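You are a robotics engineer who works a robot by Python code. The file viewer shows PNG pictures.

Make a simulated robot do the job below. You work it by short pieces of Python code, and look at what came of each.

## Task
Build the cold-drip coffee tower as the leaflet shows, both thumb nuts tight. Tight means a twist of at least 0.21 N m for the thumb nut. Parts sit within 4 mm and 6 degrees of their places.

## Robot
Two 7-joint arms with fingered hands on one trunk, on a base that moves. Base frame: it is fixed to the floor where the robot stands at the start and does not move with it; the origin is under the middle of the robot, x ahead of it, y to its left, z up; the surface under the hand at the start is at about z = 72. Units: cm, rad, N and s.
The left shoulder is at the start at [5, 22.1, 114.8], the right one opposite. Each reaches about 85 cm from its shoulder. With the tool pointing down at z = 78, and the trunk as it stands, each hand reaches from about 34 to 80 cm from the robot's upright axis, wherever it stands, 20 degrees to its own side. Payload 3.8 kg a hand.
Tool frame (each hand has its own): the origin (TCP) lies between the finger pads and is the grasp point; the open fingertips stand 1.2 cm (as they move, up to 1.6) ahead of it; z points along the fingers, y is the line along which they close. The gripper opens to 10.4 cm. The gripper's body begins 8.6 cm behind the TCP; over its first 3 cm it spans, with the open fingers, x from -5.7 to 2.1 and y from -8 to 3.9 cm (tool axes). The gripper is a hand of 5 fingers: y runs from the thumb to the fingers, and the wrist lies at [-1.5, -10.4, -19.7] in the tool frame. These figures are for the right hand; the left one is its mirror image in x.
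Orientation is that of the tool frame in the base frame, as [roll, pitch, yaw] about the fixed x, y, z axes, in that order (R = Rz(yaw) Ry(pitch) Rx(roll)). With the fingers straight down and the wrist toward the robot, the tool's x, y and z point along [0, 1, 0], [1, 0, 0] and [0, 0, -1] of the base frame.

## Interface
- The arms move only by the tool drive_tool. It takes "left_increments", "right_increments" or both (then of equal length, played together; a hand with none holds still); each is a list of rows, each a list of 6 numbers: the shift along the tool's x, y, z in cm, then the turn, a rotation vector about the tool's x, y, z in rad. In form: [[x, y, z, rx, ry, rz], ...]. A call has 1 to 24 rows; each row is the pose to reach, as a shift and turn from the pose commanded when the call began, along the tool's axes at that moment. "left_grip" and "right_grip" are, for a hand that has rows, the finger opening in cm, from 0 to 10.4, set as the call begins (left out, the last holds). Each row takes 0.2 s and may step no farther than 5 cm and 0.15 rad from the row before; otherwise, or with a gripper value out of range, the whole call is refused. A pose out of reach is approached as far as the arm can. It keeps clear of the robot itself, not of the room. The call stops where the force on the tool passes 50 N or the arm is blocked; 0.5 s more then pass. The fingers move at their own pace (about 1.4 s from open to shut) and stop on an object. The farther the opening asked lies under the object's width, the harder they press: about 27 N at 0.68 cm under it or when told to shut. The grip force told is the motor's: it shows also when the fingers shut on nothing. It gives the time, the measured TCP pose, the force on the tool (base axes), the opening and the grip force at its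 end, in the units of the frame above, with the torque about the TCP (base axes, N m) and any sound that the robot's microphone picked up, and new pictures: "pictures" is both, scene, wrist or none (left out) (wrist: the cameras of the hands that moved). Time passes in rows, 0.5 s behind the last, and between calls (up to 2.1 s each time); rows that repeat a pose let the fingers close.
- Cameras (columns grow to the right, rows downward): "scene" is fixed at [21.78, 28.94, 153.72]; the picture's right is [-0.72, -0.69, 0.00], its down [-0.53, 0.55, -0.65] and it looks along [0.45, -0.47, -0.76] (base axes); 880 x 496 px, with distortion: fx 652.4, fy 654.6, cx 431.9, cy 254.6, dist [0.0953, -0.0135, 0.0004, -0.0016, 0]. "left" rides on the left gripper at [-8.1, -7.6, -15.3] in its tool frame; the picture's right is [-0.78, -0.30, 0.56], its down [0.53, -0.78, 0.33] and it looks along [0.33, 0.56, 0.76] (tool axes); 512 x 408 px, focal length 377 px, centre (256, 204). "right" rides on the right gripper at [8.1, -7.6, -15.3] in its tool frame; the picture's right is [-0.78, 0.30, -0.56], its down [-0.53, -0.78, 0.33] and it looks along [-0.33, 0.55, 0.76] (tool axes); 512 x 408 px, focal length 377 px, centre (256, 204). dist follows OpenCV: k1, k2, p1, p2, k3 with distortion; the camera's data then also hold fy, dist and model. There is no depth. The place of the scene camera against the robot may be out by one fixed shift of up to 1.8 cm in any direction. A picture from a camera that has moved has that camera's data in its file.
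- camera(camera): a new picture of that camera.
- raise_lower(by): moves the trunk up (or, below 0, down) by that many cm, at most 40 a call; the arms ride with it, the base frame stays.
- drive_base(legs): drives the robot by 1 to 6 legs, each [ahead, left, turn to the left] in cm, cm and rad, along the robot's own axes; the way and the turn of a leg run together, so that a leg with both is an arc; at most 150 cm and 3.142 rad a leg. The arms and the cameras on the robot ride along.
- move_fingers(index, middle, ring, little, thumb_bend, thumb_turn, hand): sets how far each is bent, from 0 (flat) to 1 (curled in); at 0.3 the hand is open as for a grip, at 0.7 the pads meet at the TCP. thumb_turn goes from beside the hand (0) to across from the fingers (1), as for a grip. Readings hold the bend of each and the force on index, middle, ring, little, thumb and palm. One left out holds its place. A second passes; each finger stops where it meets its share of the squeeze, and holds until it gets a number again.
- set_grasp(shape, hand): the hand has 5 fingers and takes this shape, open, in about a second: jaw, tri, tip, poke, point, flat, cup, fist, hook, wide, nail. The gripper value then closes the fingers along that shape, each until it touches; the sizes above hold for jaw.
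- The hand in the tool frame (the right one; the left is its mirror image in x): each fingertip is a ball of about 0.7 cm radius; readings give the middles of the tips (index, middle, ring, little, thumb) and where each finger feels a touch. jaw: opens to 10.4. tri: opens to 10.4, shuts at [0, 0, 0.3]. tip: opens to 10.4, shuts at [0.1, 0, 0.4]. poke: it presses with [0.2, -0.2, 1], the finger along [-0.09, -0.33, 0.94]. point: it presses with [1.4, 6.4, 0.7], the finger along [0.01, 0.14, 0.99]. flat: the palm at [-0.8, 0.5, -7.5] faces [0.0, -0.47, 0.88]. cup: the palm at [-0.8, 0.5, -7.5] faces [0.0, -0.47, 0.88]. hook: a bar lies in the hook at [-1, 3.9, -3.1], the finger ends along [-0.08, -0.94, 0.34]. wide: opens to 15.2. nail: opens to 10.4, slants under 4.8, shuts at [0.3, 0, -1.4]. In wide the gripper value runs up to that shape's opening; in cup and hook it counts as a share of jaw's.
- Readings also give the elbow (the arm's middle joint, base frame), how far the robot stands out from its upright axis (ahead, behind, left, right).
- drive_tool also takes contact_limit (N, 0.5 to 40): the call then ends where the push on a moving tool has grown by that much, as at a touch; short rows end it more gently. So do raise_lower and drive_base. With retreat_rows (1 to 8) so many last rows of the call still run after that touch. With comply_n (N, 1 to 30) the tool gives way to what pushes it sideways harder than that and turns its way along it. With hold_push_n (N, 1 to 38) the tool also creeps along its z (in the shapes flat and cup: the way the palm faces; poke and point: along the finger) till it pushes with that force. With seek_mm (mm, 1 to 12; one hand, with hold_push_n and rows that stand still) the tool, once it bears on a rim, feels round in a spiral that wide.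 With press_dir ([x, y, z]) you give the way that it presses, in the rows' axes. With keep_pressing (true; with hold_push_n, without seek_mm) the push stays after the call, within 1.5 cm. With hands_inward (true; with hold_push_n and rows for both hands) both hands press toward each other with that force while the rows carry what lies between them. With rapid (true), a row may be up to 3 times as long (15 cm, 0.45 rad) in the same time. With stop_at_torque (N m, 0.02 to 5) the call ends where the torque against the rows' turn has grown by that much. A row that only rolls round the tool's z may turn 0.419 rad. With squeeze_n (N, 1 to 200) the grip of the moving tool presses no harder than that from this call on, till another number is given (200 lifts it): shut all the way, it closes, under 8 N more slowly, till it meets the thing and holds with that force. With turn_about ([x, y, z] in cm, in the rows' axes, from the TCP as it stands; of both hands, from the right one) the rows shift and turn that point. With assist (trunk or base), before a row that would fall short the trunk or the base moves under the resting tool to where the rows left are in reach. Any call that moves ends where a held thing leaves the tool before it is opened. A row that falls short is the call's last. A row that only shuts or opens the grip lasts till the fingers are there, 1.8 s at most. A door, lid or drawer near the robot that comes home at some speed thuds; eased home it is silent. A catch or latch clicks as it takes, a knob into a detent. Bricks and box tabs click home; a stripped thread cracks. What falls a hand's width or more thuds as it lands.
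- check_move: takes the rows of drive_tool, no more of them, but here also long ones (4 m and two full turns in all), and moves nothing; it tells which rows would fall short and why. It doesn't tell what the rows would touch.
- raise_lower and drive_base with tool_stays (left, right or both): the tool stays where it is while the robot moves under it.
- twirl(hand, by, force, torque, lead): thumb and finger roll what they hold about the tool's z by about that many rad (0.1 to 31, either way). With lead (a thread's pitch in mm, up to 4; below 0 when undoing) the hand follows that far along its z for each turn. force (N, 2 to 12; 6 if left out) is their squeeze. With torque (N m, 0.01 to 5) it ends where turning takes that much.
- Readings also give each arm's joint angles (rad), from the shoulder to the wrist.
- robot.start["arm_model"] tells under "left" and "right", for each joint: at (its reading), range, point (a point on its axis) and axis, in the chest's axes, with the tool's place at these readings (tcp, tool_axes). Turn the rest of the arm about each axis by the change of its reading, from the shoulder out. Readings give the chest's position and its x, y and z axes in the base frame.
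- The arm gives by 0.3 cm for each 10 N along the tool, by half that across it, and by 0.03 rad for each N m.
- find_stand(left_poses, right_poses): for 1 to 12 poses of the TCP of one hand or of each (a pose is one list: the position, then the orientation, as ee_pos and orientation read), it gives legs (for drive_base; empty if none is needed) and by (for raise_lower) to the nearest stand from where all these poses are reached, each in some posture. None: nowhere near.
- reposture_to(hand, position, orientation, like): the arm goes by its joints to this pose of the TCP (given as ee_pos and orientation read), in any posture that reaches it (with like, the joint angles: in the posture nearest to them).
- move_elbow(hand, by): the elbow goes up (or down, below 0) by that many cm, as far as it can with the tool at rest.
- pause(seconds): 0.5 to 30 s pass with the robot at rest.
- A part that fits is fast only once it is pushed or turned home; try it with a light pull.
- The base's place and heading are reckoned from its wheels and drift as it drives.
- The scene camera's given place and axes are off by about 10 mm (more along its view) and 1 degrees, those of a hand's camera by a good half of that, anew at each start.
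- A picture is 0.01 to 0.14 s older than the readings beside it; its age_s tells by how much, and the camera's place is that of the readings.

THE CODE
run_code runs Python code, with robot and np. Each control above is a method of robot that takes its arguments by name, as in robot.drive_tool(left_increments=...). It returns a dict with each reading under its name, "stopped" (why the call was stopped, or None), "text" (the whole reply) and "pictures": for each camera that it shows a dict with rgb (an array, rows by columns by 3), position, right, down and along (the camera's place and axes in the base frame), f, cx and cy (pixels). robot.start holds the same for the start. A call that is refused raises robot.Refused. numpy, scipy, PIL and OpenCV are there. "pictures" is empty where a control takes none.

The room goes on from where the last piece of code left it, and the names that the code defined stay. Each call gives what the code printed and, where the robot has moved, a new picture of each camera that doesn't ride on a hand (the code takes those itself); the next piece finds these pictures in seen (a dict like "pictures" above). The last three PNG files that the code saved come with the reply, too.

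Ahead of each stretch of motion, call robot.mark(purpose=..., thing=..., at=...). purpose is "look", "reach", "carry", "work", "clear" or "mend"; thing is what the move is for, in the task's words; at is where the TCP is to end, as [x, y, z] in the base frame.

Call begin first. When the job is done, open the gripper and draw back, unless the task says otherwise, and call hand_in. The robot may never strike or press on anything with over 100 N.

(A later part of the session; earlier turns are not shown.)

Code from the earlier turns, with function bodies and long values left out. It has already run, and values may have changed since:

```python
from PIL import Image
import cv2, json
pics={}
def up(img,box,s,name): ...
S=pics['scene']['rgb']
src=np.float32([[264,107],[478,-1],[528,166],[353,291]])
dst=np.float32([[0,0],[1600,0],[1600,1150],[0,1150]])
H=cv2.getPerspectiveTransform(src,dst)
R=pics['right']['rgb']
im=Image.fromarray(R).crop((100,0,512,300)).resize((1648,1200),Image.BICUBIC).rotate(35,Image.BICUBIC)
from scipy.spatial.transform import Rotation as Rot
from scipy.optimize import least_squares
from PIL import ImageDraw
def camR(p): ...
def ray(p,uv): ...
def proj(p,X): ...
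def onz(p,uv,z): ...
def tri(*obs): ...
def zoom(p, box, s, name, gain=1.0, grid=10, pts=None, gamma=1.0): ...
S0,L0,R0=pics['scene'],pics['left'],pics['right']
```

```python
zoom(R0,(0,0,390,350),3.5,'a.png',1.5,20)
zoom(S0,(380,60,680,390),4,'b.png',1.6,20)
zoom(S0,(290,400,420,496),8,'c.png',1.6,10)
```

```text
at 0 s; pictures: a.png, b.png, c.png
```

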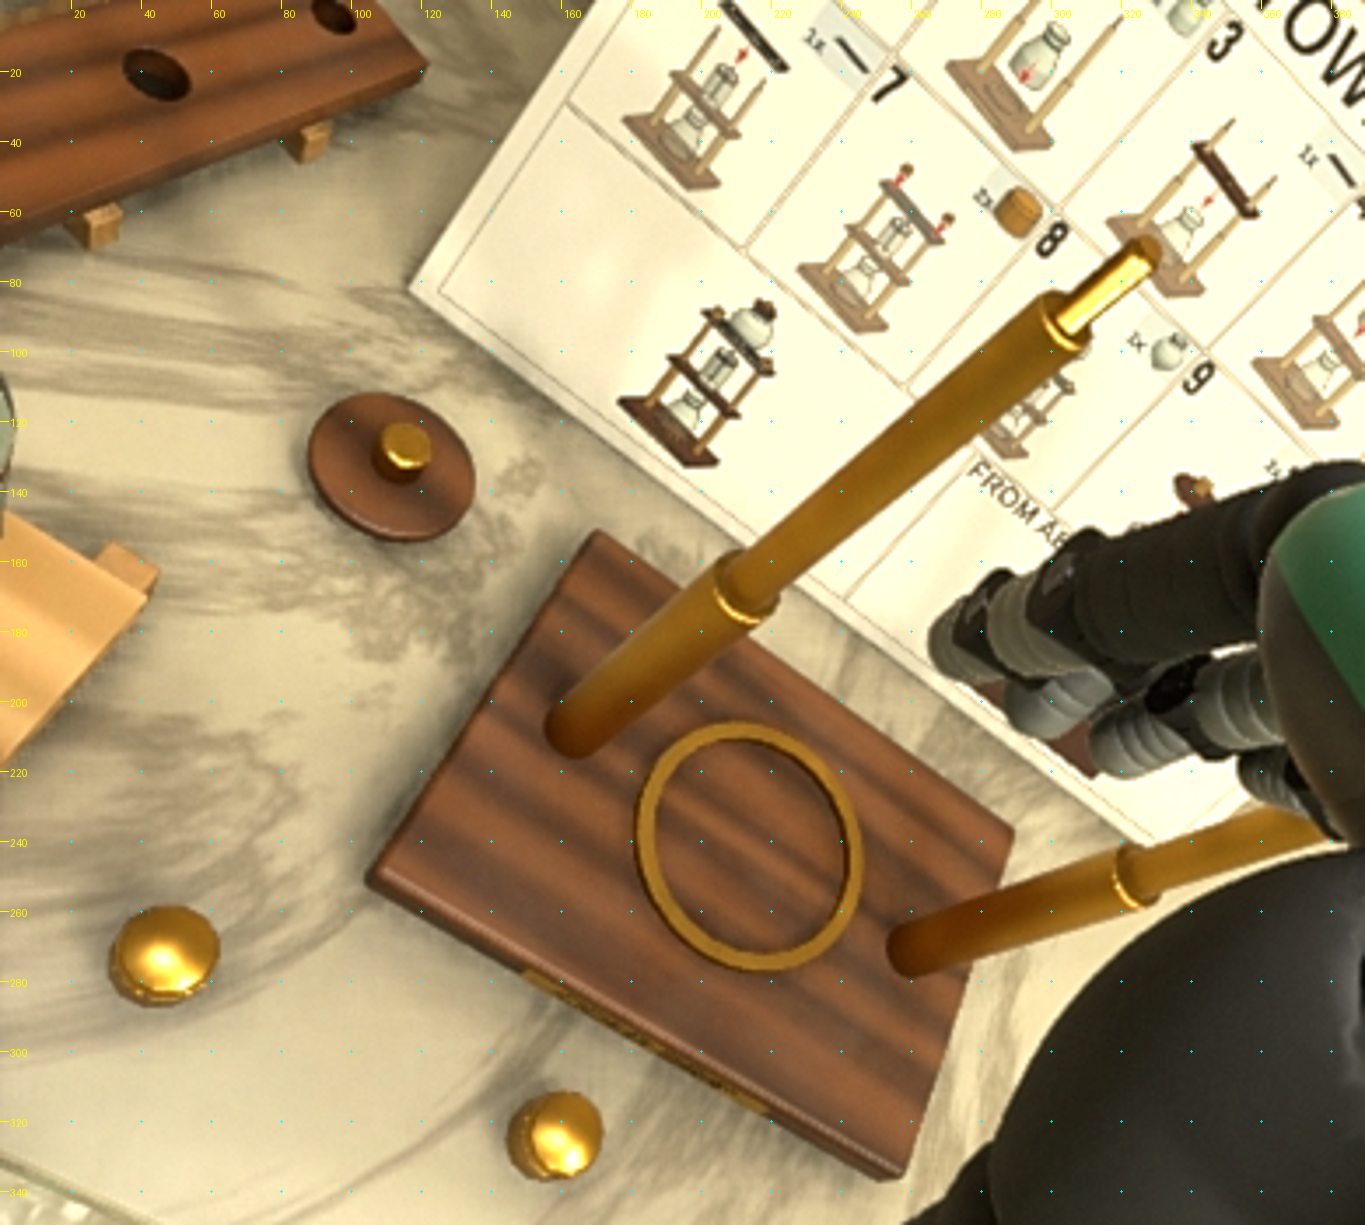

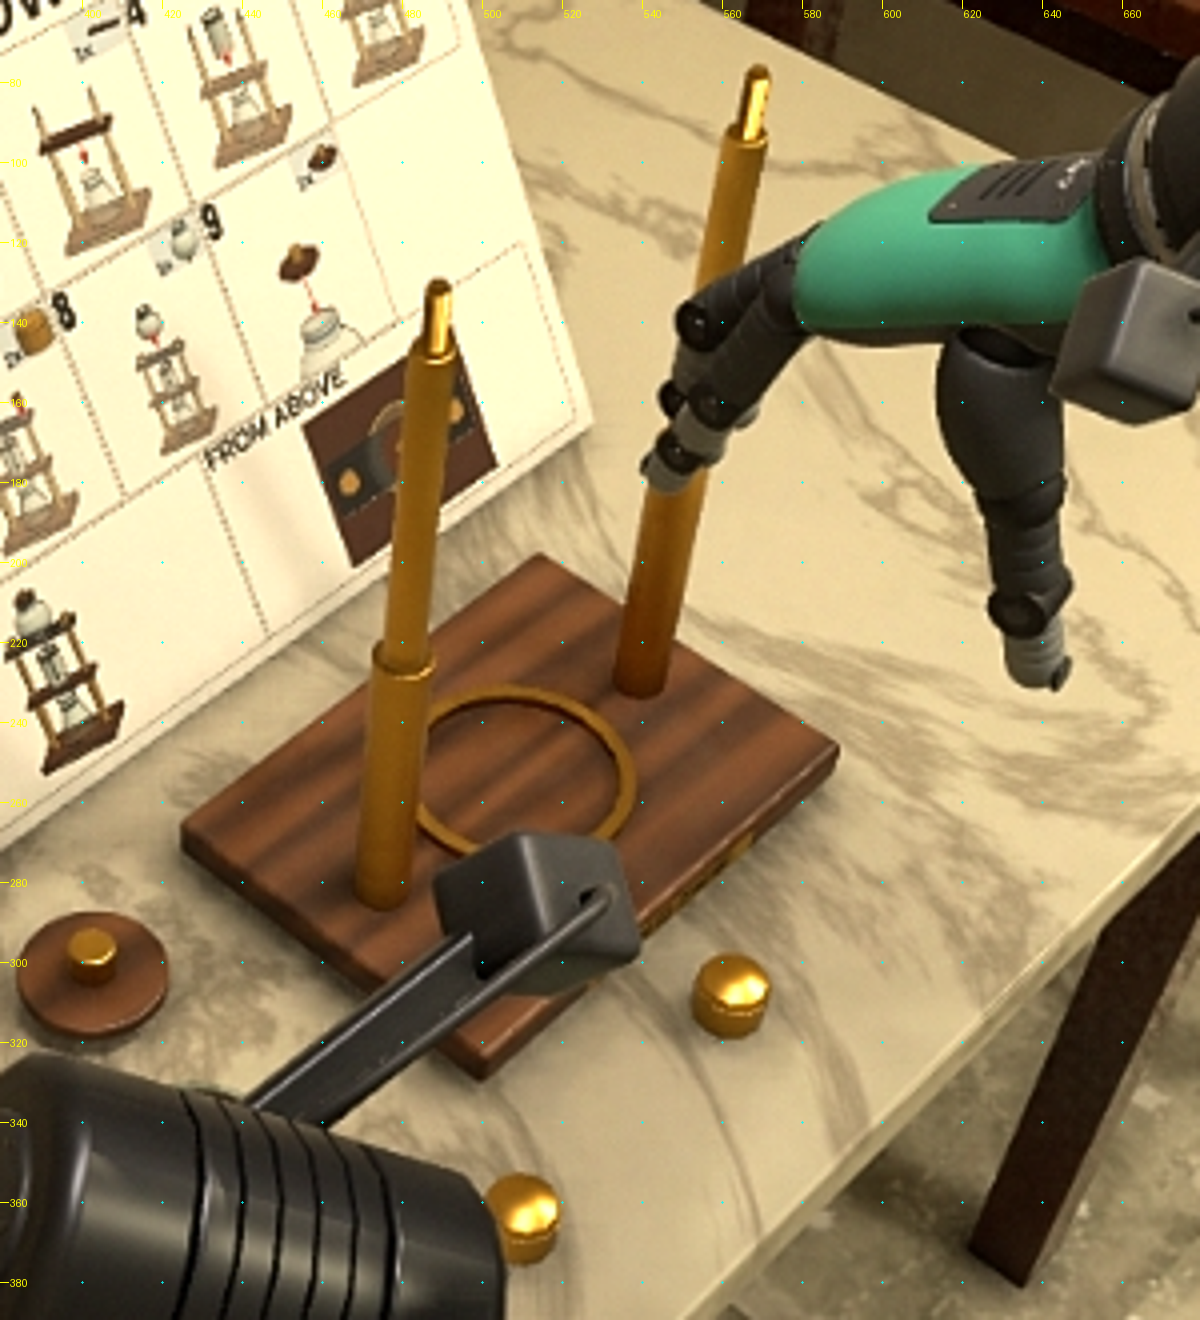

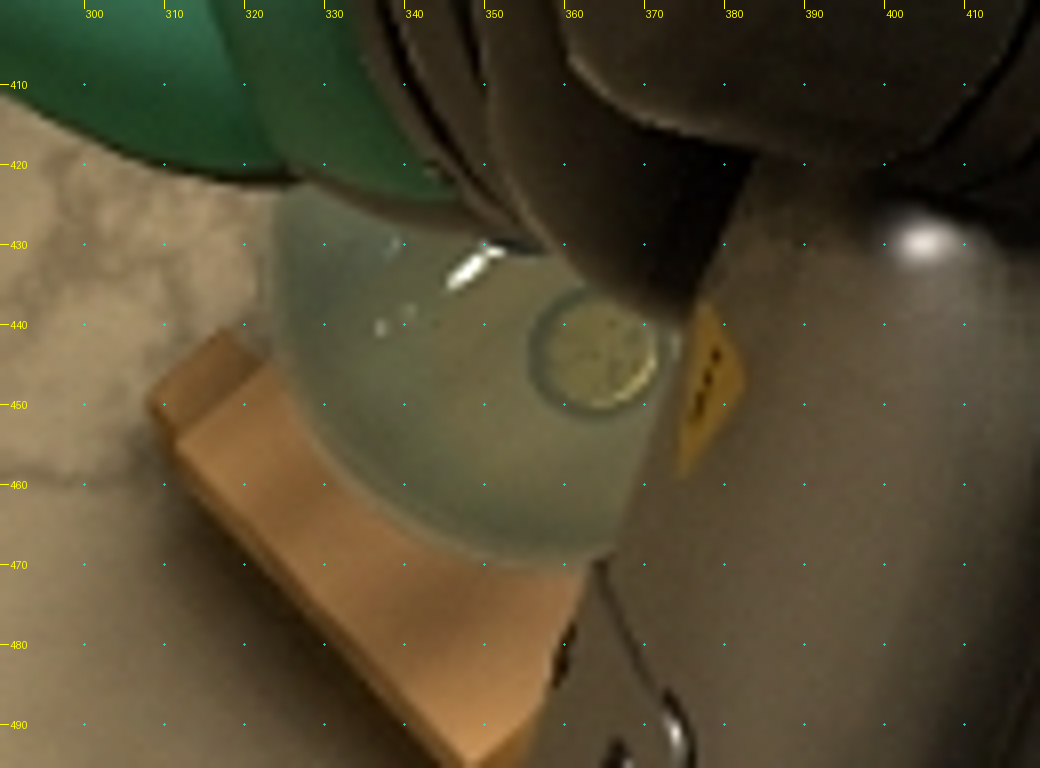

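```python
def Z(x0,y0,s): return lambda X,Y:(x0+X/s-.5,y0+Y/s-.5)
def Tof(r,h):
    return np.array(r[h+'_ee_pos'],float),Rot.from_euler('xyz',r[h+'_orientation']).as_matrix()
views={}
def addview(name,p,cam,r=None):
    views[name]=dict(p=p,cam=cam,r=r)
addview('S0',S0,'scene');addview('L0',L0,'left',robot.start);addview('R0',R0,'right',robot.start)
obs=[]
def add(view,z,sig=0.6,**k):
    for n,xy in k.items(): obs.append((view,n,np.array(z(*xy)),sig))
add('L0',Z(200,0,5),dhf=(537,343),dhc=(572,547),dhn=(611,780),dfl=(447,335),dfr=(614,246),dnl=(528,887),dnr=(737,813),
 bhf=(806,204),bhc=(865,415),bhn=(927,659),bfl=(699,200),bfr=(892,98),bnl=(833,777),bnr=(1073,689),leaf=(1223,200),fd=(269,340),tc=(92,335))
add('S0',Z(60,190,4),dhf=(669,476),dhc=(741,636),dfl=(571,466),dfr=(726,405),dnl=(757,905),bhf=(891,386),bhc=(973,535),bfl=(797,378),bfr=(943,320),leaf=(1172,408),fd=(321,465),tc=(47,455),knob=(1372,427))
add('R0',Z(0,0,3.5),bhc=(157,74),bfr=(428,63),bhf=(333,13),leaf=(409,287),knob=(406,445),Bfl=(598,530),Bfr=(1014,832),Bnl=(370,877),Bnr=(903,1173),
 pLt=(1146,247),pL2=(1066,320),pL1=(746,586),pL0=(574,731),pR1=(1137,876),pR0=(912,950),nutL=(168,950),nutR=(566,1133),ring=(750,846))
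add('S0',Z(380,60,4),Bfl=(181,825),Bfr=(540,552),Bnr=(839,746),Bnl=(484,1060),pLt=(438,287),pL2=(433,352),pL1=(405,661),pL0=(383,889),pRt=(758,72),pR2=(746,133),pR0=(640,680),nutR=(733,981),nutL=(524,1202),ring=(517,780))
def corr(p,d):
    q=dict(p); Rc=camR(p); U,_,Vt=np.linalg.svd(Rc); Rc=U@Vt
    q['position']=np.array(p['position'])+Rc@d[:3]
    Rn=Rc@Rot.from_rotvec(d[3:]).as_matrix()
    q['right'],q['down'],q['along']=Rn.T; return q
CAL={c:np.zeros(6) for c in ['scene','left','right']}
samez=[['dhf','dhc','dhn','dfl','dfr','dnl','dnr'],['bhf','bhc','bhn','bfl','bfr','bnl','bnr'],['Bfl','Bfr','Bnl','Bnr','pL0','pR0'],['pLt','pRt'],['pL2','pR2'],['pL1','pR1'],['nutL','nutR']]
samexy=[['pLt','pL2','pL1','pL0'],['pRt','pR2','pR1','pR0']]
fixz={'tc':(72,0.5),'leaf':(72,0.5)}
fixp={}
P={}
def bundle(verbose=True):
    names=sorted({o[1] for o in obs})
    for n in names:
        if n not in P:
            oo=[(corr(views[v]['p'],CAL[views[v]['cam']]),uv) for v,m,uv,s in obs if m==n]
            P[n]=tri(*oo)[0] if len(oo)>1 else onz(*oo[0],80)
    idx={n:i for i,n in enumerate(names)}
    x0=np.concatenate([CAL['scene'],CAL['left'],CAL['right']]+[P[n] for n in names])
    byv={v:[o for o in obs if o[0]==v] for v in views}
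    def f(x):
        cal={'scene':x[:6],'left':x[6:12],'right':x[12:18]};X=x[18:].reshape(-1,3);out=[]
        for v,oo in byv.items():
            if not oo: continue
            q=corr(views[v]['p'],cal[views[v]['cam']])
            out.append(((proj(q,X[[idx[o[1]] for o in oo]])-np.array([o[2] for o in oo]))/np.array([o[3] for o in oo])[:,None]).ravel())
        out+= [cal['scene']/np.array([1.0,1.0,1.3,.012,.012,.012]),cal['left']/np.array([.35,.35,.5,.007,.007,.007]),cal['right']/np.array([.35,.35,.5,.007,.007,.007])]
        for g in samez:
            z=X[[idx[n] for n in g if n in idx],2]; out.append((z-z.mean())/.03)
        for g in samexy:
            z=X[[idx[n] for n in g if n in idx],:2]; out.append(((z-z.mean(0))/.03).ravel())
        for n,(z,s) in fixz.items(): out.append([(X[idx[n],2]-z)/s])
        for n,(z,s) in fixp.items(): out.append((X[idx[n]]-z)/s)
        out.append([(X[idx['tc'],2]-X[idx['leaf'],2])/.15])
        out.append((X-np.array([P[n] for n in names])).ravel()/100)
        return np.concatenate(out)
    s=least_squares(f,x0,loss='soft_l1',f_scale=2)
    x=s.x
    CAL.update(scene=x[:6],left=x[6:12],right=x[12:18])
    for n in names:P[n]=x[18:].reshape(-1,3)[idx[n]]
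    if verbose:
        print('cost',s.cost,{k:np.round(v,3).tolist() for k,v in CAL.items()})
        for v,n,uv,sg in obs:
            e=proj(corr(views[v]['p'],CAL[views[v]['cam']]),P[n])[0]-uv
            if np.linalg.norm(e)>1.2: print('res',v,n,e)
bundle()
for n in P: print(n,P[n])
```

```text
cost 11.456825237408726 {'scene': [0.951, 0.808, 0.012, 0.012, 0.007, -0.003], 'left': [-0.006, -0.044, -0.042, -0.003, -0.0, 0.005], 'right': [0.029, -0.128, -0.02, -0.002, 0.004, -0.004]}
Bfl [ 66.96 -19.37  73.56]
Bfr [ 66.3  -41.27  73.56]
Bnl [ 50.91 -18.9   73.56]
Bnr [ 50.59 -40.89  73.56]
bfl [82.21  1.3  74.43]
bfr [80.47 -4.29 74.43]
bhc [71.69  1.37 74.43]
bhf [79.32 -0.84 74.43]
bhn [64.12  3.69 74.43]
bnl [62.78  7.07 74.43]
bnr [61.1   1.5  74.43]
dfl [84.71  9.48 74.46]
dfr [83.    3.94 74.46]
dhc [74.2   9.59 74.46]
dhf [81.78  7.32 74.46]
dhn [66.62 11.87 74.46]
dnl [65.33 15.26 74.46]
dnr [63.47  9.5  74.46]
fd [93.15 15.17 72.32]
knob [ 64.76 -12.17  74.3 ]
leaf [72.46 -8.69 71.98]
nutL [ 46.17 -15.19  73.55]
nutR [ 46.57 -28.3   73.54]
pL0 [ 59.02 -22.37  73.56]
pL1 [ 59.03 -22.37  86.5 ]
pL2 [ 59.01 -22.39 100.37]
pLt [ 59.03 -22.37 102.79]
pR0 [ 58.64 -38.25  73.56]
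pR1 [ 58.63 -38.25  86.49]
pR2 [ 58.63 -38.25 100.38]
pRt [ 58.63 -38.25 102.79]
ring [ 58.59 -30.05  74.03]
tc [101.13  21.59  71.94]
at 0 s; pictures: none, as the robot has not moved
```

```python
def V(n): return corr(views[n]['p'],CAL[views[n]['cam']])
zoom(S0,(110,200,240,330),10,'a.png',2.0,10)
zoom(L0,(440,20,512,220),7,'b.png',1.5,10)
zoom(L0,(205,0,345,100),10,'c.png',1.5,10)
```

```text
at 0 s; pictures: a.png, b.png, c.png
```

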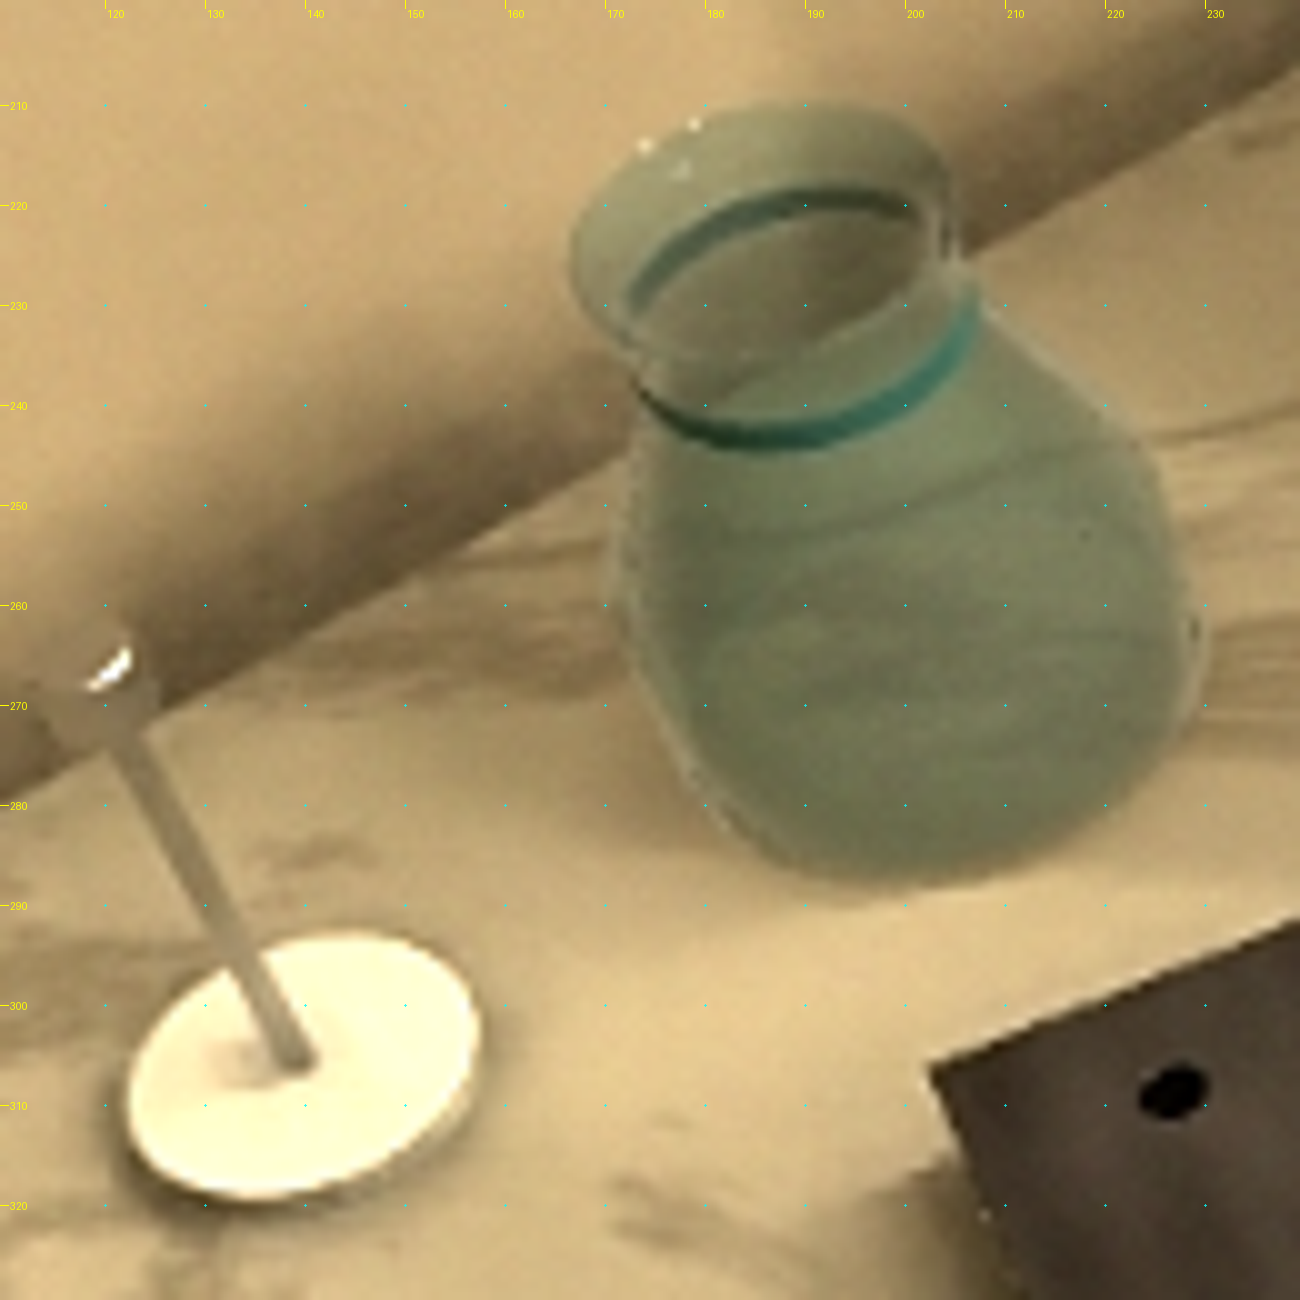

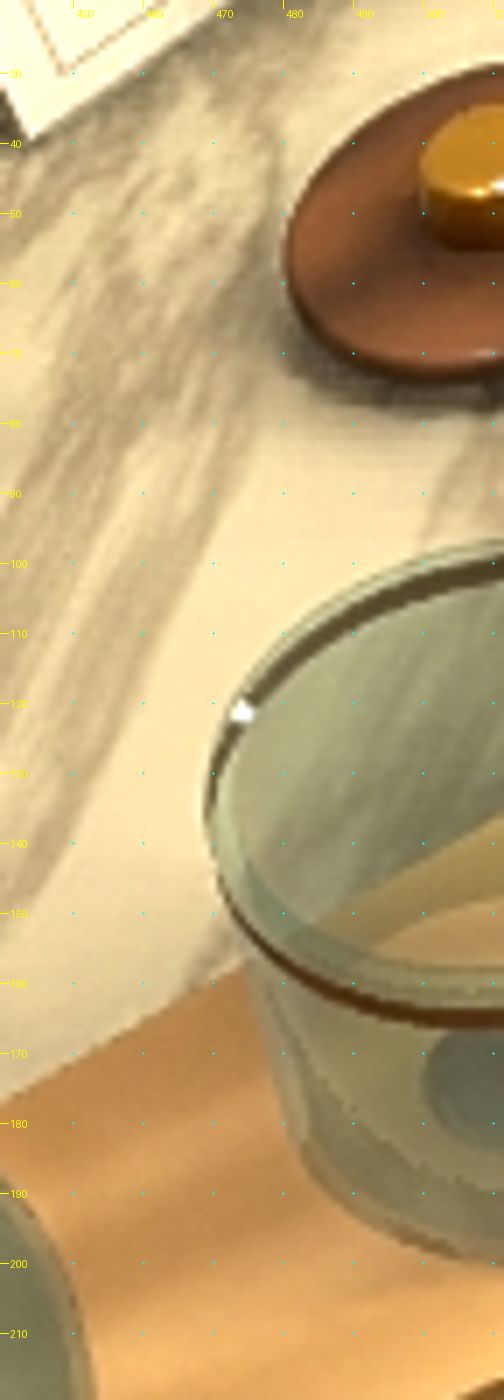

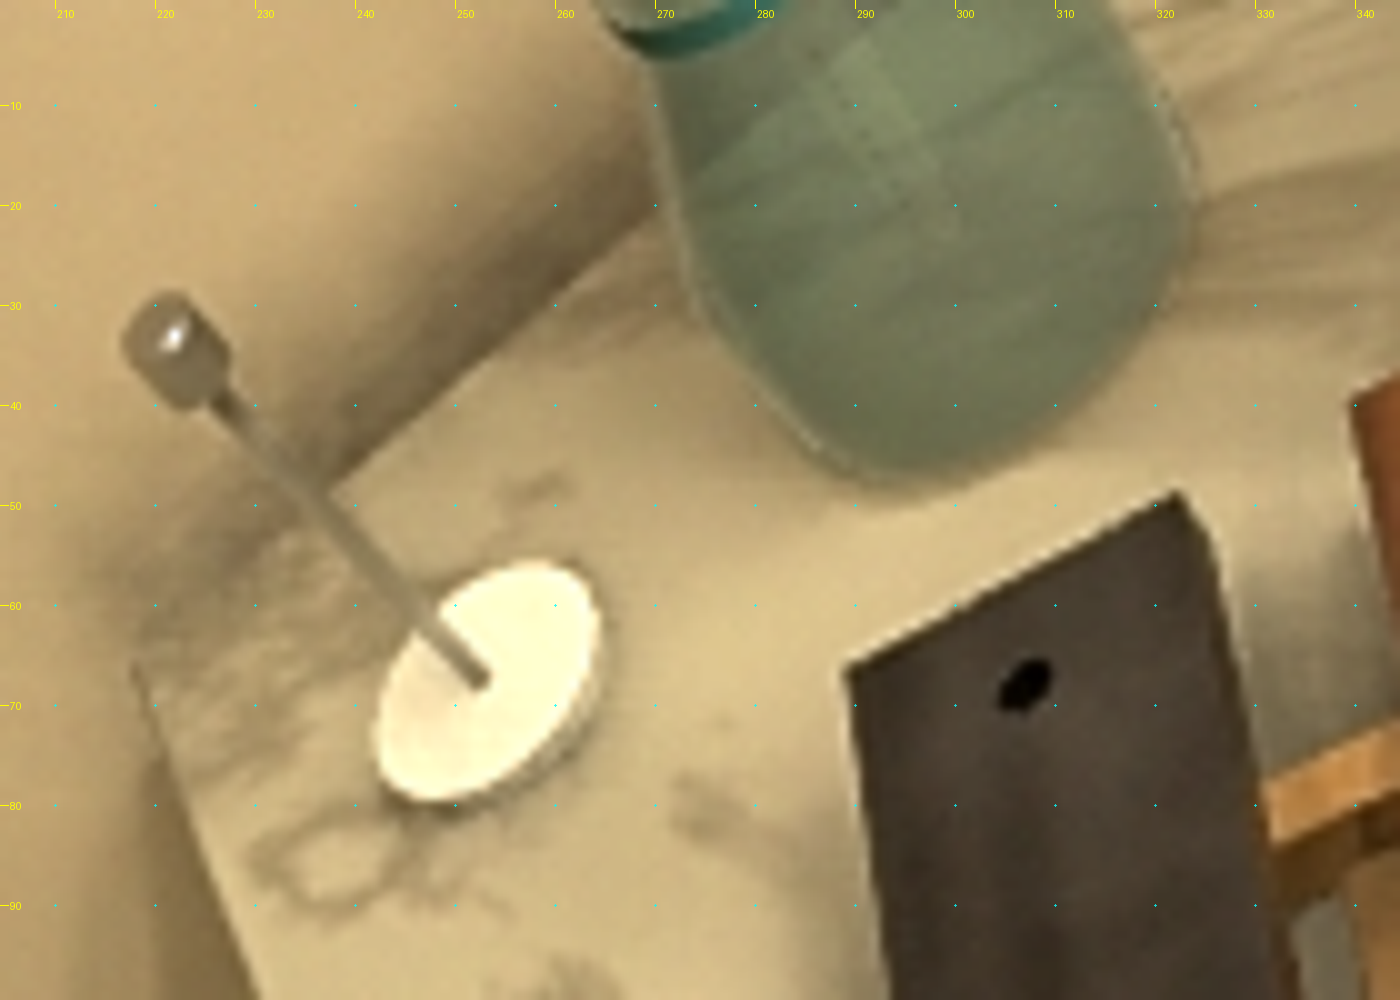

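```python
def fitcirc(data,init,fix={}):
    # data: list of (cam, [uv]); horizontal circle x,y,z,r
    def f(x):
        out=[]
        for p,uvs in data:
            for uv in uvs:
                X=onz(p,uv,x[2]); out.append(np.hypot(*(X[:2]-x[:2]))-x[3])
        for i,v in fix.items(): out.append((x[i]-v)*30)
        return np.array(out)
    s=least_squares(f,init); return s.x,round(float(np.std(s.fun)),3)
def pts(z,l): return [z(*q) for q in l]
def circ(c,r,n=40):
    t=np.linspace(0,2*np.pi,n,endpoint=False); return np.stack([c[0]+r*np.cos(t),c[1]+r*np.sin(t),np.full(n,c[2])],1)
def zaxis(p,uv,xy):
    o,d=ray(p,uv); t=((np.array(xy)-o[:2])@d[:2])/(d[:2]@d[:2]); X=o+d*t; return X[2],np.linalg.norm(X[:2]-xy)
zs=Z(110,200,10); zl=Z(205,0,10)
cb=fitcirc([(V('S0'),pts(zs,[(720,830),(790,875),(900,890),(1010,875),(1110,810),(1170,740)])),(V('L0'),pts(zl,[(810,450),(900,487),(1000,465),(1090,405),(1150,330)]))],[92,3,72.3,3.5],{2:72.3});print('carafe bottom',cb)
cn=fitcirc([(V('S0'),pts(zs,[(640,385),(690,425),(770,440),(860,420),(930,375),(968,320),(635,300),(690,240),(760,205),(830,195),(900,205)])),(V('L0'),pts(zl,[(620,25),(670,45),(730,35),(780,8)]))],[92,3,81,3]);print('neck',cn)
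print('rim',fitcirc([(V('S0'),pts(zs,[(570,255),(600,180),(690,120),(810,100),(910,125),(955,200),(910,290),(830,340),(730,362),(620,335)]))],[92,3,82,3],{0:cn[0][0],1:cn[0][1]}))
print('filter disc',fitcirc([(V('S0'),pts(zs,[(127,1100),(180,1000),(340,932),(440,955),(480,1030),(420,1130),(260,1195),(160,1170)]))],[93,15,72.3,3],{2:72.35}))
print('filter knob',tri((V('S0'),zs(98,690)),(V('L0'),zl(177,350))), zaxis(V('L0'),zl(160,325),P['fd'][:2]),zaxis(V('L0'),zl(203,383),P['fd'][:2]))
zc=Z(320,80,5); zsc=Z(290,400,8)
print('bulb valve',tri((V('L0'),zc(444,755)),(V('S0'),zsc(598,355))))
print('rack corner',tri((V('L0'),zc(288,1020)),(V('S0'),zsc(470,762))))
for z in [80,81,82,83,84]:
    print('bulb rim',fitcirc([(V('L0'),pts(zc,[(168,620),(200,540),(280,482),(350,475),(430,505),(477,600),(450,685),(380,745),(300,762),(210,725)]))],[50,10,z,3],{2:z}))
zb=Z(440,20,7)
for z in [80,81,82,83,84,85]:
    print('cyl rim',fitcirc([(V('L0'),pts(zb,[(500,565),(400,590),(300,650),(230,730),(210,810),(235,910),(300,975),(400,1012),(480,1020)])),],[50,0,z,3],{2:z}))
for z in [74,75,76]:
    print('cyl bot',fitcirc([(V('L0'),pts(zb,[(300,1150),(340,1205),(410,1245),(490,1262)])),],[50,0,z,3],{2:z}), onz(V('L0'),zb(490,1085),z))
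print('lid',fitcirc([(V('L0'),pts(zb,[(480,65),(380,105),(310,180),(285,260),(320,335),(440,372)])),(V('R0'),pts(Z(0,0,3.5),[(308,460),(330,410),(380,393),(440,412),(474,480),(455,522),(410,540),(340,515)]))],[64,-12,73,3]))
```

```text
carafe bottom (array([92.31,  4.64, 72.3 ,  3.78]), 0.099)
neck (array([93.67,  4.11, 79.8 ,  2.52]), 0.045)
rim (array([93.67,  4.11, 81.72,  2.71]), 0.027)
filter disc (array([93.13, 15.15, 72.35,  2.44]), 0.018)
filter knob (array([92.81, 15.16, 81.41]), [0.05, 0.05]) (np.float64(81.77008702446139), np.float64(0.0588025587981093)) (np.float64(80.50915654219742), np.float64(0.072713874786451))
bulb valve (array([51.59,  7.7 , 74.57]), [0.0, 0.0])
rack corner (array([48.09, 13.34, 74.95]), [0.06, 0.06])
bulb rim (array([53.41,  7.99, 80.  ,  3.06]), 0.019)
bulb rim (array([52.93,  7.91, 81.  ,  2.98]), 0.019)
bulb rim (array([52.45,  7.83, 82.  ,  2.89]), 0.018)
bulb rim (array([51.97,  7.75, 83.  ,  2.81]), 0.018)
bulb rim (array([51.48,  7.67, 84.  ,  2.72]), 0.017)
cyl rim (array([52.79, -4.46, 80.  ,  3.21]), 0.013)
cyl rim (array([52.32, -4.19, 81.  ,  3.12]), 0.013)
cyl rim (array([51.86, -3.92, 82.  ,  3.03]), 0.012)
cyl rim (array([51.39, -3.65, 83.  ,  2.94]), 0.012)
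cyl rim (array([50.93, -3.39, 84.  ,  2.85]), 0.012)
cyl rim (array([50.46, -3.12, 85.  ,  2.76]), 0.011)
cyl bot (array([-8264.49, 25027.98,    74.  , 26374.29]), 0.166) [51.68 -3.32 74.  ]
cyl bot (array([-10309.78,  31182.39,     75.  ,  32859.4 ]), 0.162) [51.31 -3.12 75.  ]
cyl bot (array([-5172.11, 15717.65,    76.  , 16563.32]), 0.158) [50.93 -2.91 76.  ]
lid (array([ 64.75, -12.18,  72.87,   2.96]), 0.079)
at 0 s; pictures: none, as the robot has not moved
```

```python
S=V('S0')
for nm,uv in [('edge1',(550,388)),('edge2',(680,262)),('corner FR',(773,169)),('far right corner',(521,43)),('left edge',(183,440))]:
    print(nm,onz(S,uv,72))
print('near left corner',onz(V('L0'),(343,385),72), onz(V('L0'),(511,316),72))
print('elbowR',proj(S,robot.start['right_elbow']))
for X in [(30,0,20),(30,-20,20),(25,-25,20),(35,0,0),(20,-20,0),(20,-20,30)]: print(X,proj(S,X))
print('leaflet', tri((S,(478,-1)),(V('R0'),(488.5,115))), onz(S,(528,166),72), onz(S,(278,227),72), zaxis(S,(264,107),(82,-8.7)))
def Rt(yaw=0,pitch=0,roll=0):
    # yaw: heading of tool y (deg); pitch>0 tips the fingers toward tool +y (wrist lower/back); roll about tool y
    R0_=np.array([[0,1,0],[1,0,0],[0,0,-1.]]).T
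    return Rot.from_euler('z',yaw,degrees=True).as_matrix()@R0_@Rot.from_euler('x',-pitch,degrees=True).as_matrix()@Rot.from_euler('y',roll,degrees=True).as_matrix()
def pose6(p,R): return [float(v) for v in p]+[float(v) for v in Rot.from_matrix(R).as_euler('xyz')]
print(Rt(0,20)[:,2],Rt(0,0,20)[:,2])
tower=[pose6((58.8,-30.3,z),Rt(-1.4)) for z in (83,113)]
far=[pose6((93,4.4,81),Rt(10)),pose6((93,15,81),Rt(10))]
sh=[pose6((71.7,1.4,74),Rt(73.4)),pose6((74.2,9.6,74),Rt(73.4))]
near=[pose6((51.3,-3.3,82),Rt(20)),pose6((51.5,7.7,83),Rt(20)),pose6((46.2,-15.2,73),Rt(0)),pose6((46.6,-28.3,73),Rt(0))]
print('right all',robot.find_stand(right_poses=tower+far+sh+near)['text'])
print('right w/o far',robot.find_stand(right_poses=tower+sh+near)['text'])
print('left far',robot.find_stand(left_poses=far+[pose6((58.8,-30.3,z),Rt(-1.4)) for z in (83,107)],right_poses=tower+sh+near)['text'])
```

```text
edge1 [ 39.9  -16.38  72.  ]
edge2 [ 38.61 -49.44  72.  ]
corner FR [ 38.   -80.72  72.  ]
far right corner [ 97.51 -82.49  72.  ]
left edge [70.11 22.56 72.  ]
near left corner [40.83 22.6  72.  ] [40.4   4.23 72.  ]
elbowR [[1019.15  143.88]]
(30, 0, 20) [[499.62 633.93]]
(30, -20, 20) [[565.6  545.66]]
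(25, -25, 20) [[602.42 545.28]]
(35, 0, 0) [[472.28 637.56]]
(20, -20, 0) [[590.83 615.04]]
(20, -20, 30) [[622.56 570.08]]
leaflet (array([ 85.87, -51.76,  98.35]), [0.04, 0.04]) [ 70.72 -50.96  72.  ] [91.72 -9.18 72.  ] (np.float64(102.16893281833799), np.float64(2.180478982959316))
[ 0.34  0.   -0.94] [ 0.    0.34 -0.94]
right all legs: [[15.0, 0.0, 0.0], [0.0, 0.0, 1.571]]
by: 20.0
right w/o far legs: [[7.5, -7.5, 0.0], [0.0, 0.0, 0.524]]
by: 0.0
left far legs: None
by: None
at 0 s; pictures: scene
```

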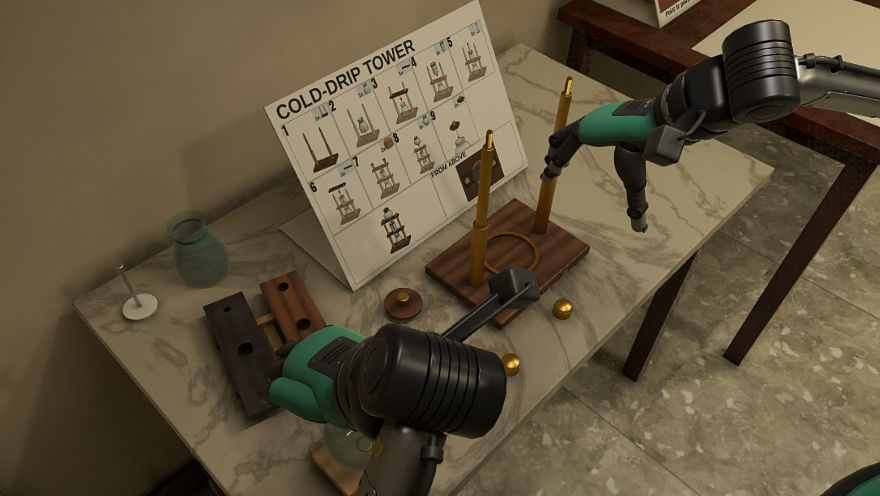

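```python
AM=robot.start['arm_model']
def rodr(a,t):
    K=np.array([[0,-a[2],a[1]],[a[2],0,-a[0]],[-a[1],a[0],0]]); return np.eye(3)+np.sin(t)*K+(1-np.cos(t))*K@K
AMn={h:dict(at=np.array(AM[h]['at']),pt=np.array(AM[h]['point']),ax=np.array([np.array(a)/np.linalg.norm(a) for a in AM[h]['axis']]),rg=np.array(AM[h]['range']),tcp=np.array(AM[h]['tcp']),R=Rot.from_matrix(np.array(AM[h]['tool_axes']).T).as_matrix()) for h in AM}
def chest(r): return np.array(r['chest position'],float),np.array(r['chest axes'],float).T
def fk(h,q,ch,full=False):
    m=AMn[h];R=ch[1].copy();t=ch[0].copy();pp=[];aa=[]
    for i in range(7):
        pp.append(R@m['pt'][i]+t);aa.append(R@m['ax'][i])
        Ri=rodr(m['ax'][i],q[i]-m['at'][i]); t=t+R@(m['pt'][i]-Ri@m['pt'][i]); R=R@Ri
    p=R@m['tcp']+t;Rr=R@m['R']
    return (p,Rr,np.array(pp),np.array(aa)) if full else (p,Rr)
def ik(h,p,R,ch,q0,iters=80,marg=0.03):
    m=AMn[h];q=np.array(q0,float);lo=m['rg'][:,0]+marg;hi=m['rg'][:,1]-marg;q=np.clip(q,lo,hi)
    for it in range(iters):
        pc,Rc,pp,aa=fk(h,q,ch,True)
        e=np.concatenate([np.array(p)-pc,30*Rot.from_matrix(R@Rc.T).as_rotvec()])
        if np.linalg.norm(e)<.02:break
        J=np.concatenate([np.cross(aa,pc-pp).T,30*aa.T])
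        n=np.linalg.norm(e); e=e*min(1,8/n); act=np.ones(7)
        for k in range(3):
            Ja=J*act; dq=Ja.T@np.linalg.solve(Ja@Ja.T+2*np.eye(6),e)
            bad=((q+dq<lo)&(q<=lo+1e-6))|((q+dq>hi)&(q>=hi-1e-6))
            if not bad.any():break
            act[bad]=0
        q=np.clip(q+dq,lo,hi)
    pc,Rc=fk(h,q,ch); return q,np.linalg.norm(np.array(p)-pc)+30*np.linalg.norm(Rot.from_matrix(R@Rc.T).as_rotvec())
ch0=chest(robot.start)
for h in AM:
    p,R,pp,aa=fk(h,robot.start[h+'_joint angles'],ch0,True);print(h,p,pp)
def chs(dx,dy,th=0,dz=0):
    Rz=Rot.from_euler('z',th,degrees=True).as_matrix(); return Rz@ch0[0]+np.array([dx,dy,dz]),Rz@ch0[1]
def bestik(h,p,R,ch):
    best=None
    for q0 in [robot.start[h+'_joint angles'],[1.0,.6,-.5,1.3,.5,-1.0,.9],[1.2,1.2,-1,1.5,1,-1,0],[1.2,1.2,-1,1.5,1,-1,2]]:
        q,e=ik(h,p,R,ch,q0)
        if best is None or e<best[1]-.05:best=(q,e)
        if e<.05:break
    return best
T={'car':((93,4.4,81),0),'fil':((93,15,81),0),'twlo':((58.8,-30.3,83),-1.4),'twfil':((58.8,-30.3,107),-1.4),'twhi':((58.8,-30.3,114),-1.4),'br':((71.7,1.4,74),73.4),'dk':((74.2,9.6,74),73.4),'cyl':((51.3,-3.3,82),20),'bulb':((51.5,7.7,83),30),'nutL':((46.2,-15.2,73),0),'nutR':((46.6,-28.3,73),0)}
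for st in [(0,0,0),(10,0,0),(15,0,0),(15,-8,0),(15,5,20),(12,-8,25),(15,0,30)]:
    ch=chs(*st)
    print(st,'R',{k:round(bestik('right',p,Rt(35 if k in('car','fil') else y),ch)[1],1) for k,(p,y) in T.items()})
    print(st,'L',{k:round(bestik('left',p,Rt(y if k not in('br','dk') else -106.6),ch)[1],1) for k,(p,y) in T.items()})
```

```text
left [ 43.72  13.26 100.69] [[  5.02  15.14 114.73]
 [  5.02  22.04 114.73]
 [  9.98  27.14 109.61]
 [ 23.99  37.74  98.75]
 [ 28.93  30.62 105.37]
 [ 33.26  14.75 120.42]
 [ 36.57  14.75 116.02]]
right [ 43.99 -23.12 101.05] [[  5.02 -15.27 114.73]
 [  5.02 -22.18 114.73]
 [  7.16 -30.47 112.9 ]
 [ 14.93 -49.29 109.45]
 [ 22.59 -42.48 113.17]
 [ 33.56 -24.62 120.78]
 [ 36.87 -24.62 116.39]]
(0, 0, 0) R {'car': np.float64(33.0), 'fil': np.float64(43.0), 'twlo': np.float64(0.0), 'twfil': np.float64(0.0), 'twhi': np.float64(0.0), 'br': np.float64(26.8), 'dk': np.float64(21.2), 'cyl': np.float64(0.0), 'bulb': np.float64(0.0), 'nutL': np.float64(0.0), 'nutR': np.float64(0.0)}
(0, 0, 0) L {'car': np.float64(41.4), 'fil': np.float64(36.2), 'twlo': np.float64(32.7), 'twfil': np.float64(11.7), 'twhi': np.float64(12.4), 'br': np.float64(19.5), 'dk': np.float64(24.1), 'cyl': np.float64(0.0), 'bulb': np.float64(0.0), 'nutL': np.float64(0.0), 'nutR': np.float64(12.6)}
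(10, 0, 0) R {'car': np.float64(16.5), 'fil': np.float64(39.7), 'twlo': np.float64(0.0), 'twfil': np.float64(0.0), 'twhi': np.float64(0.0), 'br': np.float64(0.0), 'dk': np.float64(5.7), 'cyl': np.float64(0.0), 'bulb': np.float64(0.0), 'nutL': np.float64(0.0), 'nutR': np.float64(0.0)}
(10, 0, 0) L {'car': np.float64(25.4), 'fil': np.float64(20.6), 'twlo': np.float64(6.1), 'twfil': np.float64(16.4), 'twhi': np.float64(9.7), 'br': np.float64(18.1), 'dk': np.float64(5.8), 'cyl': np.float64(0.0), 'bulb': np.float64(0.0), 'nutL': np.float64(0.0), 'nutR': np.float64(10.3)}
(15, 0, 0) R {'car': np.float64(19.1), 'fil': np.float64(20.9), 'twlo': np.float64(0.0), 'twfil': np.float64(0.0), 'twhi': np.float64(0.0), 'br': np.float64(0.0), 'dk': np.float64(0.0), 'cyl': np.float64(0.0), 'bulb': np.float64(0.0), 'nutL': np.float64(0.0), 'nutR': np.float64(0.0)}
(15, 0, 0) L {'car': np.float64(12.0), 'fil': np.float64(3.2), 'twlo': np.float64(16.9), 'twfil': np.float64(15.8), 'twhi': np.float64(15.0), 'br': np.float64(0.0), 'dk': np.float64(0.0), 'cyl': np.float64(0.0), 'bulb': np.float64(0.0), 'nutL': np.float64(0.0), 'nutR': np.float64(10.6)}
(15, -8, 0) R {'car': np.float64(12.8), 'fil': np.float64(17.1), 'twlo': np.float64(0.0), 'twfil': np.float64(0.0), 'twhi': np.float64(0.0), 'br': np.float64(0.0), 'dk': np.float64(1.8), 'cyl': np.float64(0.0), 'bulb': np.float64(0.0), 'nutL': np.float64(0.0), 'nutR': np.float64(0.0)}
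(15, -8, 0) L {'car': np.float64(4.1), 'fil': np.float64(3.6), 'twlo': np.float64(0.0), 'twfil': np.float64(0.0), 'twhi': np.float64(0.0), 'br': np.float64(0.0), 'dk': np.float64(0.2), 'cyl': np.float64(0.0), 'bulb': np.float64(0.0), 'nutL': np.float64(0.0), 'nutR': np.float64(0.0)}
(15, 5, 20) R {'car': np.float64(0.0), 'fil': np.float64(1.9), 'twlo': np.float64(0.0), 'twfil': np.float64(0.0), 'twhi': np.float64(0.0), 'br': np.float64(0.0), 'dk': np.float64(0.0), 'cyl': np.float64(6.6), 'bulb': np.float64(0.9), 'nutL': np.float64(2.5), 'nutR': np.float64(0.0)}
(15, 5, 20) L {'car': np.float64(15.6), 'fil': np.float64(21.1), 'twlo': np.float64(56.5), 'twfil': np.float64(47.8), 'twhi': np.float64(48.4), 'br': np.float64(8.2), 'dk': np.float64(10.8), 'cyl': np.float64(0.0), 'bulb': np.float64(0.0), 'nutL': np.float64(0.6), 'nutR': np.float64(43.1)}
(12, -8, 25) R {'car': np.float64(6.6), 'fil': np.float64(26.6), 'twlo': np.float64(0.0), 'twfil': np.float64(0.0), 'twhi': np.float64(0.0), 'br': np.float64(0.0), 'dk': np.float64(0.0), 'cyl': np.float64(0.0), 'bulb': np.float64(0.0), 'nutL': np.float64(0.0), 'nutR': np.float64(1.5)}
(12, -8, 25) L {'car': np.float64(17.5), 'fil': np.float64(30.1), 'twlo': np.float64(31.2), 'twfil': np.float64(27.8), 'twhi': np.float64(28.9), 'br': np.float64(22.0), 'dk': np.float64(26.3), 'cyl': np.float64(0.0), 'bulb': np.float64(0.0), 'nutL': np.float64(0.0), 'nutR': np.float64(11.7)}
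(15, 0, 30) R {'car': np.float64(0.0), 'fil': np.float64(0.0), 'twlo': np.float64(0.0), 'twfil': np.float64(0.0), 'twhi': np.float64(0.0), 'br': np.float64(0.0), 'dk': np.float64(0.0), 'cyl': np.float64(8.0), 'bulb': np.float64(1.0), 'nutL': np.float64(3.8), 'nutR': np.float64(0.0)}
(15, 0, 30) L {'car': np.float64(32.4), 'fil': np.float64(16.1), 'twlo': np.float64(52.0), 'twfil': np.float64(38.0), 'twhi': np.float64(45.5), 'br': np.float64(11.6), 'dk': np.float64(12.6), 'cyl': np.float64(0.0), 'bulb': np.float64(0.0), 'nutL': np.float64(0.0), 'nutR': np.float64(31.9)}
at 0 s; pictures: none, as the robot has not moved
```

```python
ST=dict(robot.start)
CMD={h:Tof(robot.start,h) for h in ['left','right']}
def row(h,p,R,base=None):
    p0,R0_=base or CMD[h]
    return [float(v) for v in R0_.T@(np.array(p)-p0)]+[float(v) for v in Rot.from_matrix(R0_.T@R).as_rotvec()]
for x in [75,80,84,88,93]:
    r=robot.check_move(left_increments=[row('left',(x,15,81),Rt(-5))]); print(x,r['text'])
for nm,pp in [('fil',far[1:]),('car',far[:1])]:
    print(nm,robot.find_stand(left_poses=pp)['text'])
print('left all',robot.find_stand(left_poses=[pose6((93,4.4,81),Rt(-10)),pose6((93,15,81),Rt(-10)),pose6((58.8,-30.3,83),Rt(-1.4)),pose6((58.8,-30.3,107),Rt(-30))])['text'])
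for z in [65,50,30,0]:
    print(z,onz(V('L0'),(349,386),z),onz(V('L0'),(366,384),z),onz(V('L0'),(357,407),z),onz(V('L0'),(375,407),z))
print(onz(S,(634,381),0),onz(S,(623,372),0),onz(S,(640,368),0))
zoom(L0,(280,300,512,408),5,'a.png',2.5,20)
```

```text
75 every row is in reach
left fingertips at the last pose, as now bent (base frame): [[80.7, 13.9, 80.7], [81.0, 15.6, 80.6], [81.2, 17.3, 81.0], [81.1, 18.8, 82.9], [69.1, 15.5, 80.8]]
80 left hand would fall short: row 1 (row 1: the arm is stretched; short by 4.3 cm and 0.0 rad; the last pose is in reach with the trunk moved by -20.0 cm; with assist the robot looks for a place from which the rows are in reach)
left fingertips at the last pose, as now bent (base frame): [[85.7, 13.9, 80.7], [86.0, 15.6, 80.6], [86.2, 17.3, 81.0], [86.1, 18.8, 82.9], [74.1, 15.5, 80.8]]
84 left hand would fall short: row 1 (row 1: the arm is stretched; short by 8.3 cm and 0.017 rad; the last pose is in reach with the trunk moved by -20.0 cm; with assist the robot looks for a place from which the rows are in reach)
left fingertips at the last pose, as now bent (base frame): [[89.7, 13.9, 80.7], [90.0, 15.6, 80.6], [90.2, 17.3, 81.0], [90.1, 18.8, 82.9], [78.1, 15.5, 80.8]]
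88 left hand would fall short: row 1 (row 1: the arm is stretched; short by 12.3 cm and 0.017 rad; no clear posture reaches the last pose from here; it does with the base 10.0 cm ahead and 0.0 to the left and the trunk moved by -15.0; with assist the robot looks for a place from which the rows are in reach)
left fingertips at the last pose, as now bent (base frame): [[93.7, 13.9, 80.7], [94.0, 15.6, 80.6], [94.2, 17.3, 81.0], [94.1, 18.8, 82.9], [82.1, 15.5, 80.8]]
93 left hand would fall short: row 1 (row 1: the arm is stretched; short by 17.3 cm and 0.017 rad; no clear posture reaches the last pose from here; it does with the base 20.0 cm ahead and 0.0 to the left and the trunk moved by -15.0; with assist the robot looks for a place from which the rows are in reach)
left fingertips at the last pose, as now bent (base frame): [[98.7, 13.9, 80.7], [99.0, 15.6, 80.6], [99.2, 17.3, 81.0], [99.1, 18.8, 82.9], [87.1, 15.5, 80.8]]
fil legs: [[22.5, -7.5, 0.0]]
by: -20.0
car legs: [[22.5, -7.5, 0.0]]
by: -20.0
left all legs: [[15.0, 0.0, 0.0], [0.0, 0.0, -0.524]]
by: -10.0
65 [41.2  24.67 65.  ] [40.65 22.47 65.  ] [38.74 24.77 65.  ] [38.02 22.61 65.  ]
50 [42.7  30.43 50.  ] [41.98 27.58 50.  ] [39.51 30.55 50.  ] [38.58 27.76 50.  ]
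30 [44.7 38.1 30. ] [43.76 34.39 30.  ] [40.54 38.26 30.  ] [39.33 34.63 30.  ]
0 [47.7  49.61  0.  ] [46.44 44.61  0.  ] [42.09 49.83  0.  ] [40.46 44.93  0.  ]
[ 42.35 -73.48   0.  ] [ 45.88 -73.8    0.  ] [ 43.32 -78.01   0.  ]
at 0 s; pictures: scene, a.png
```

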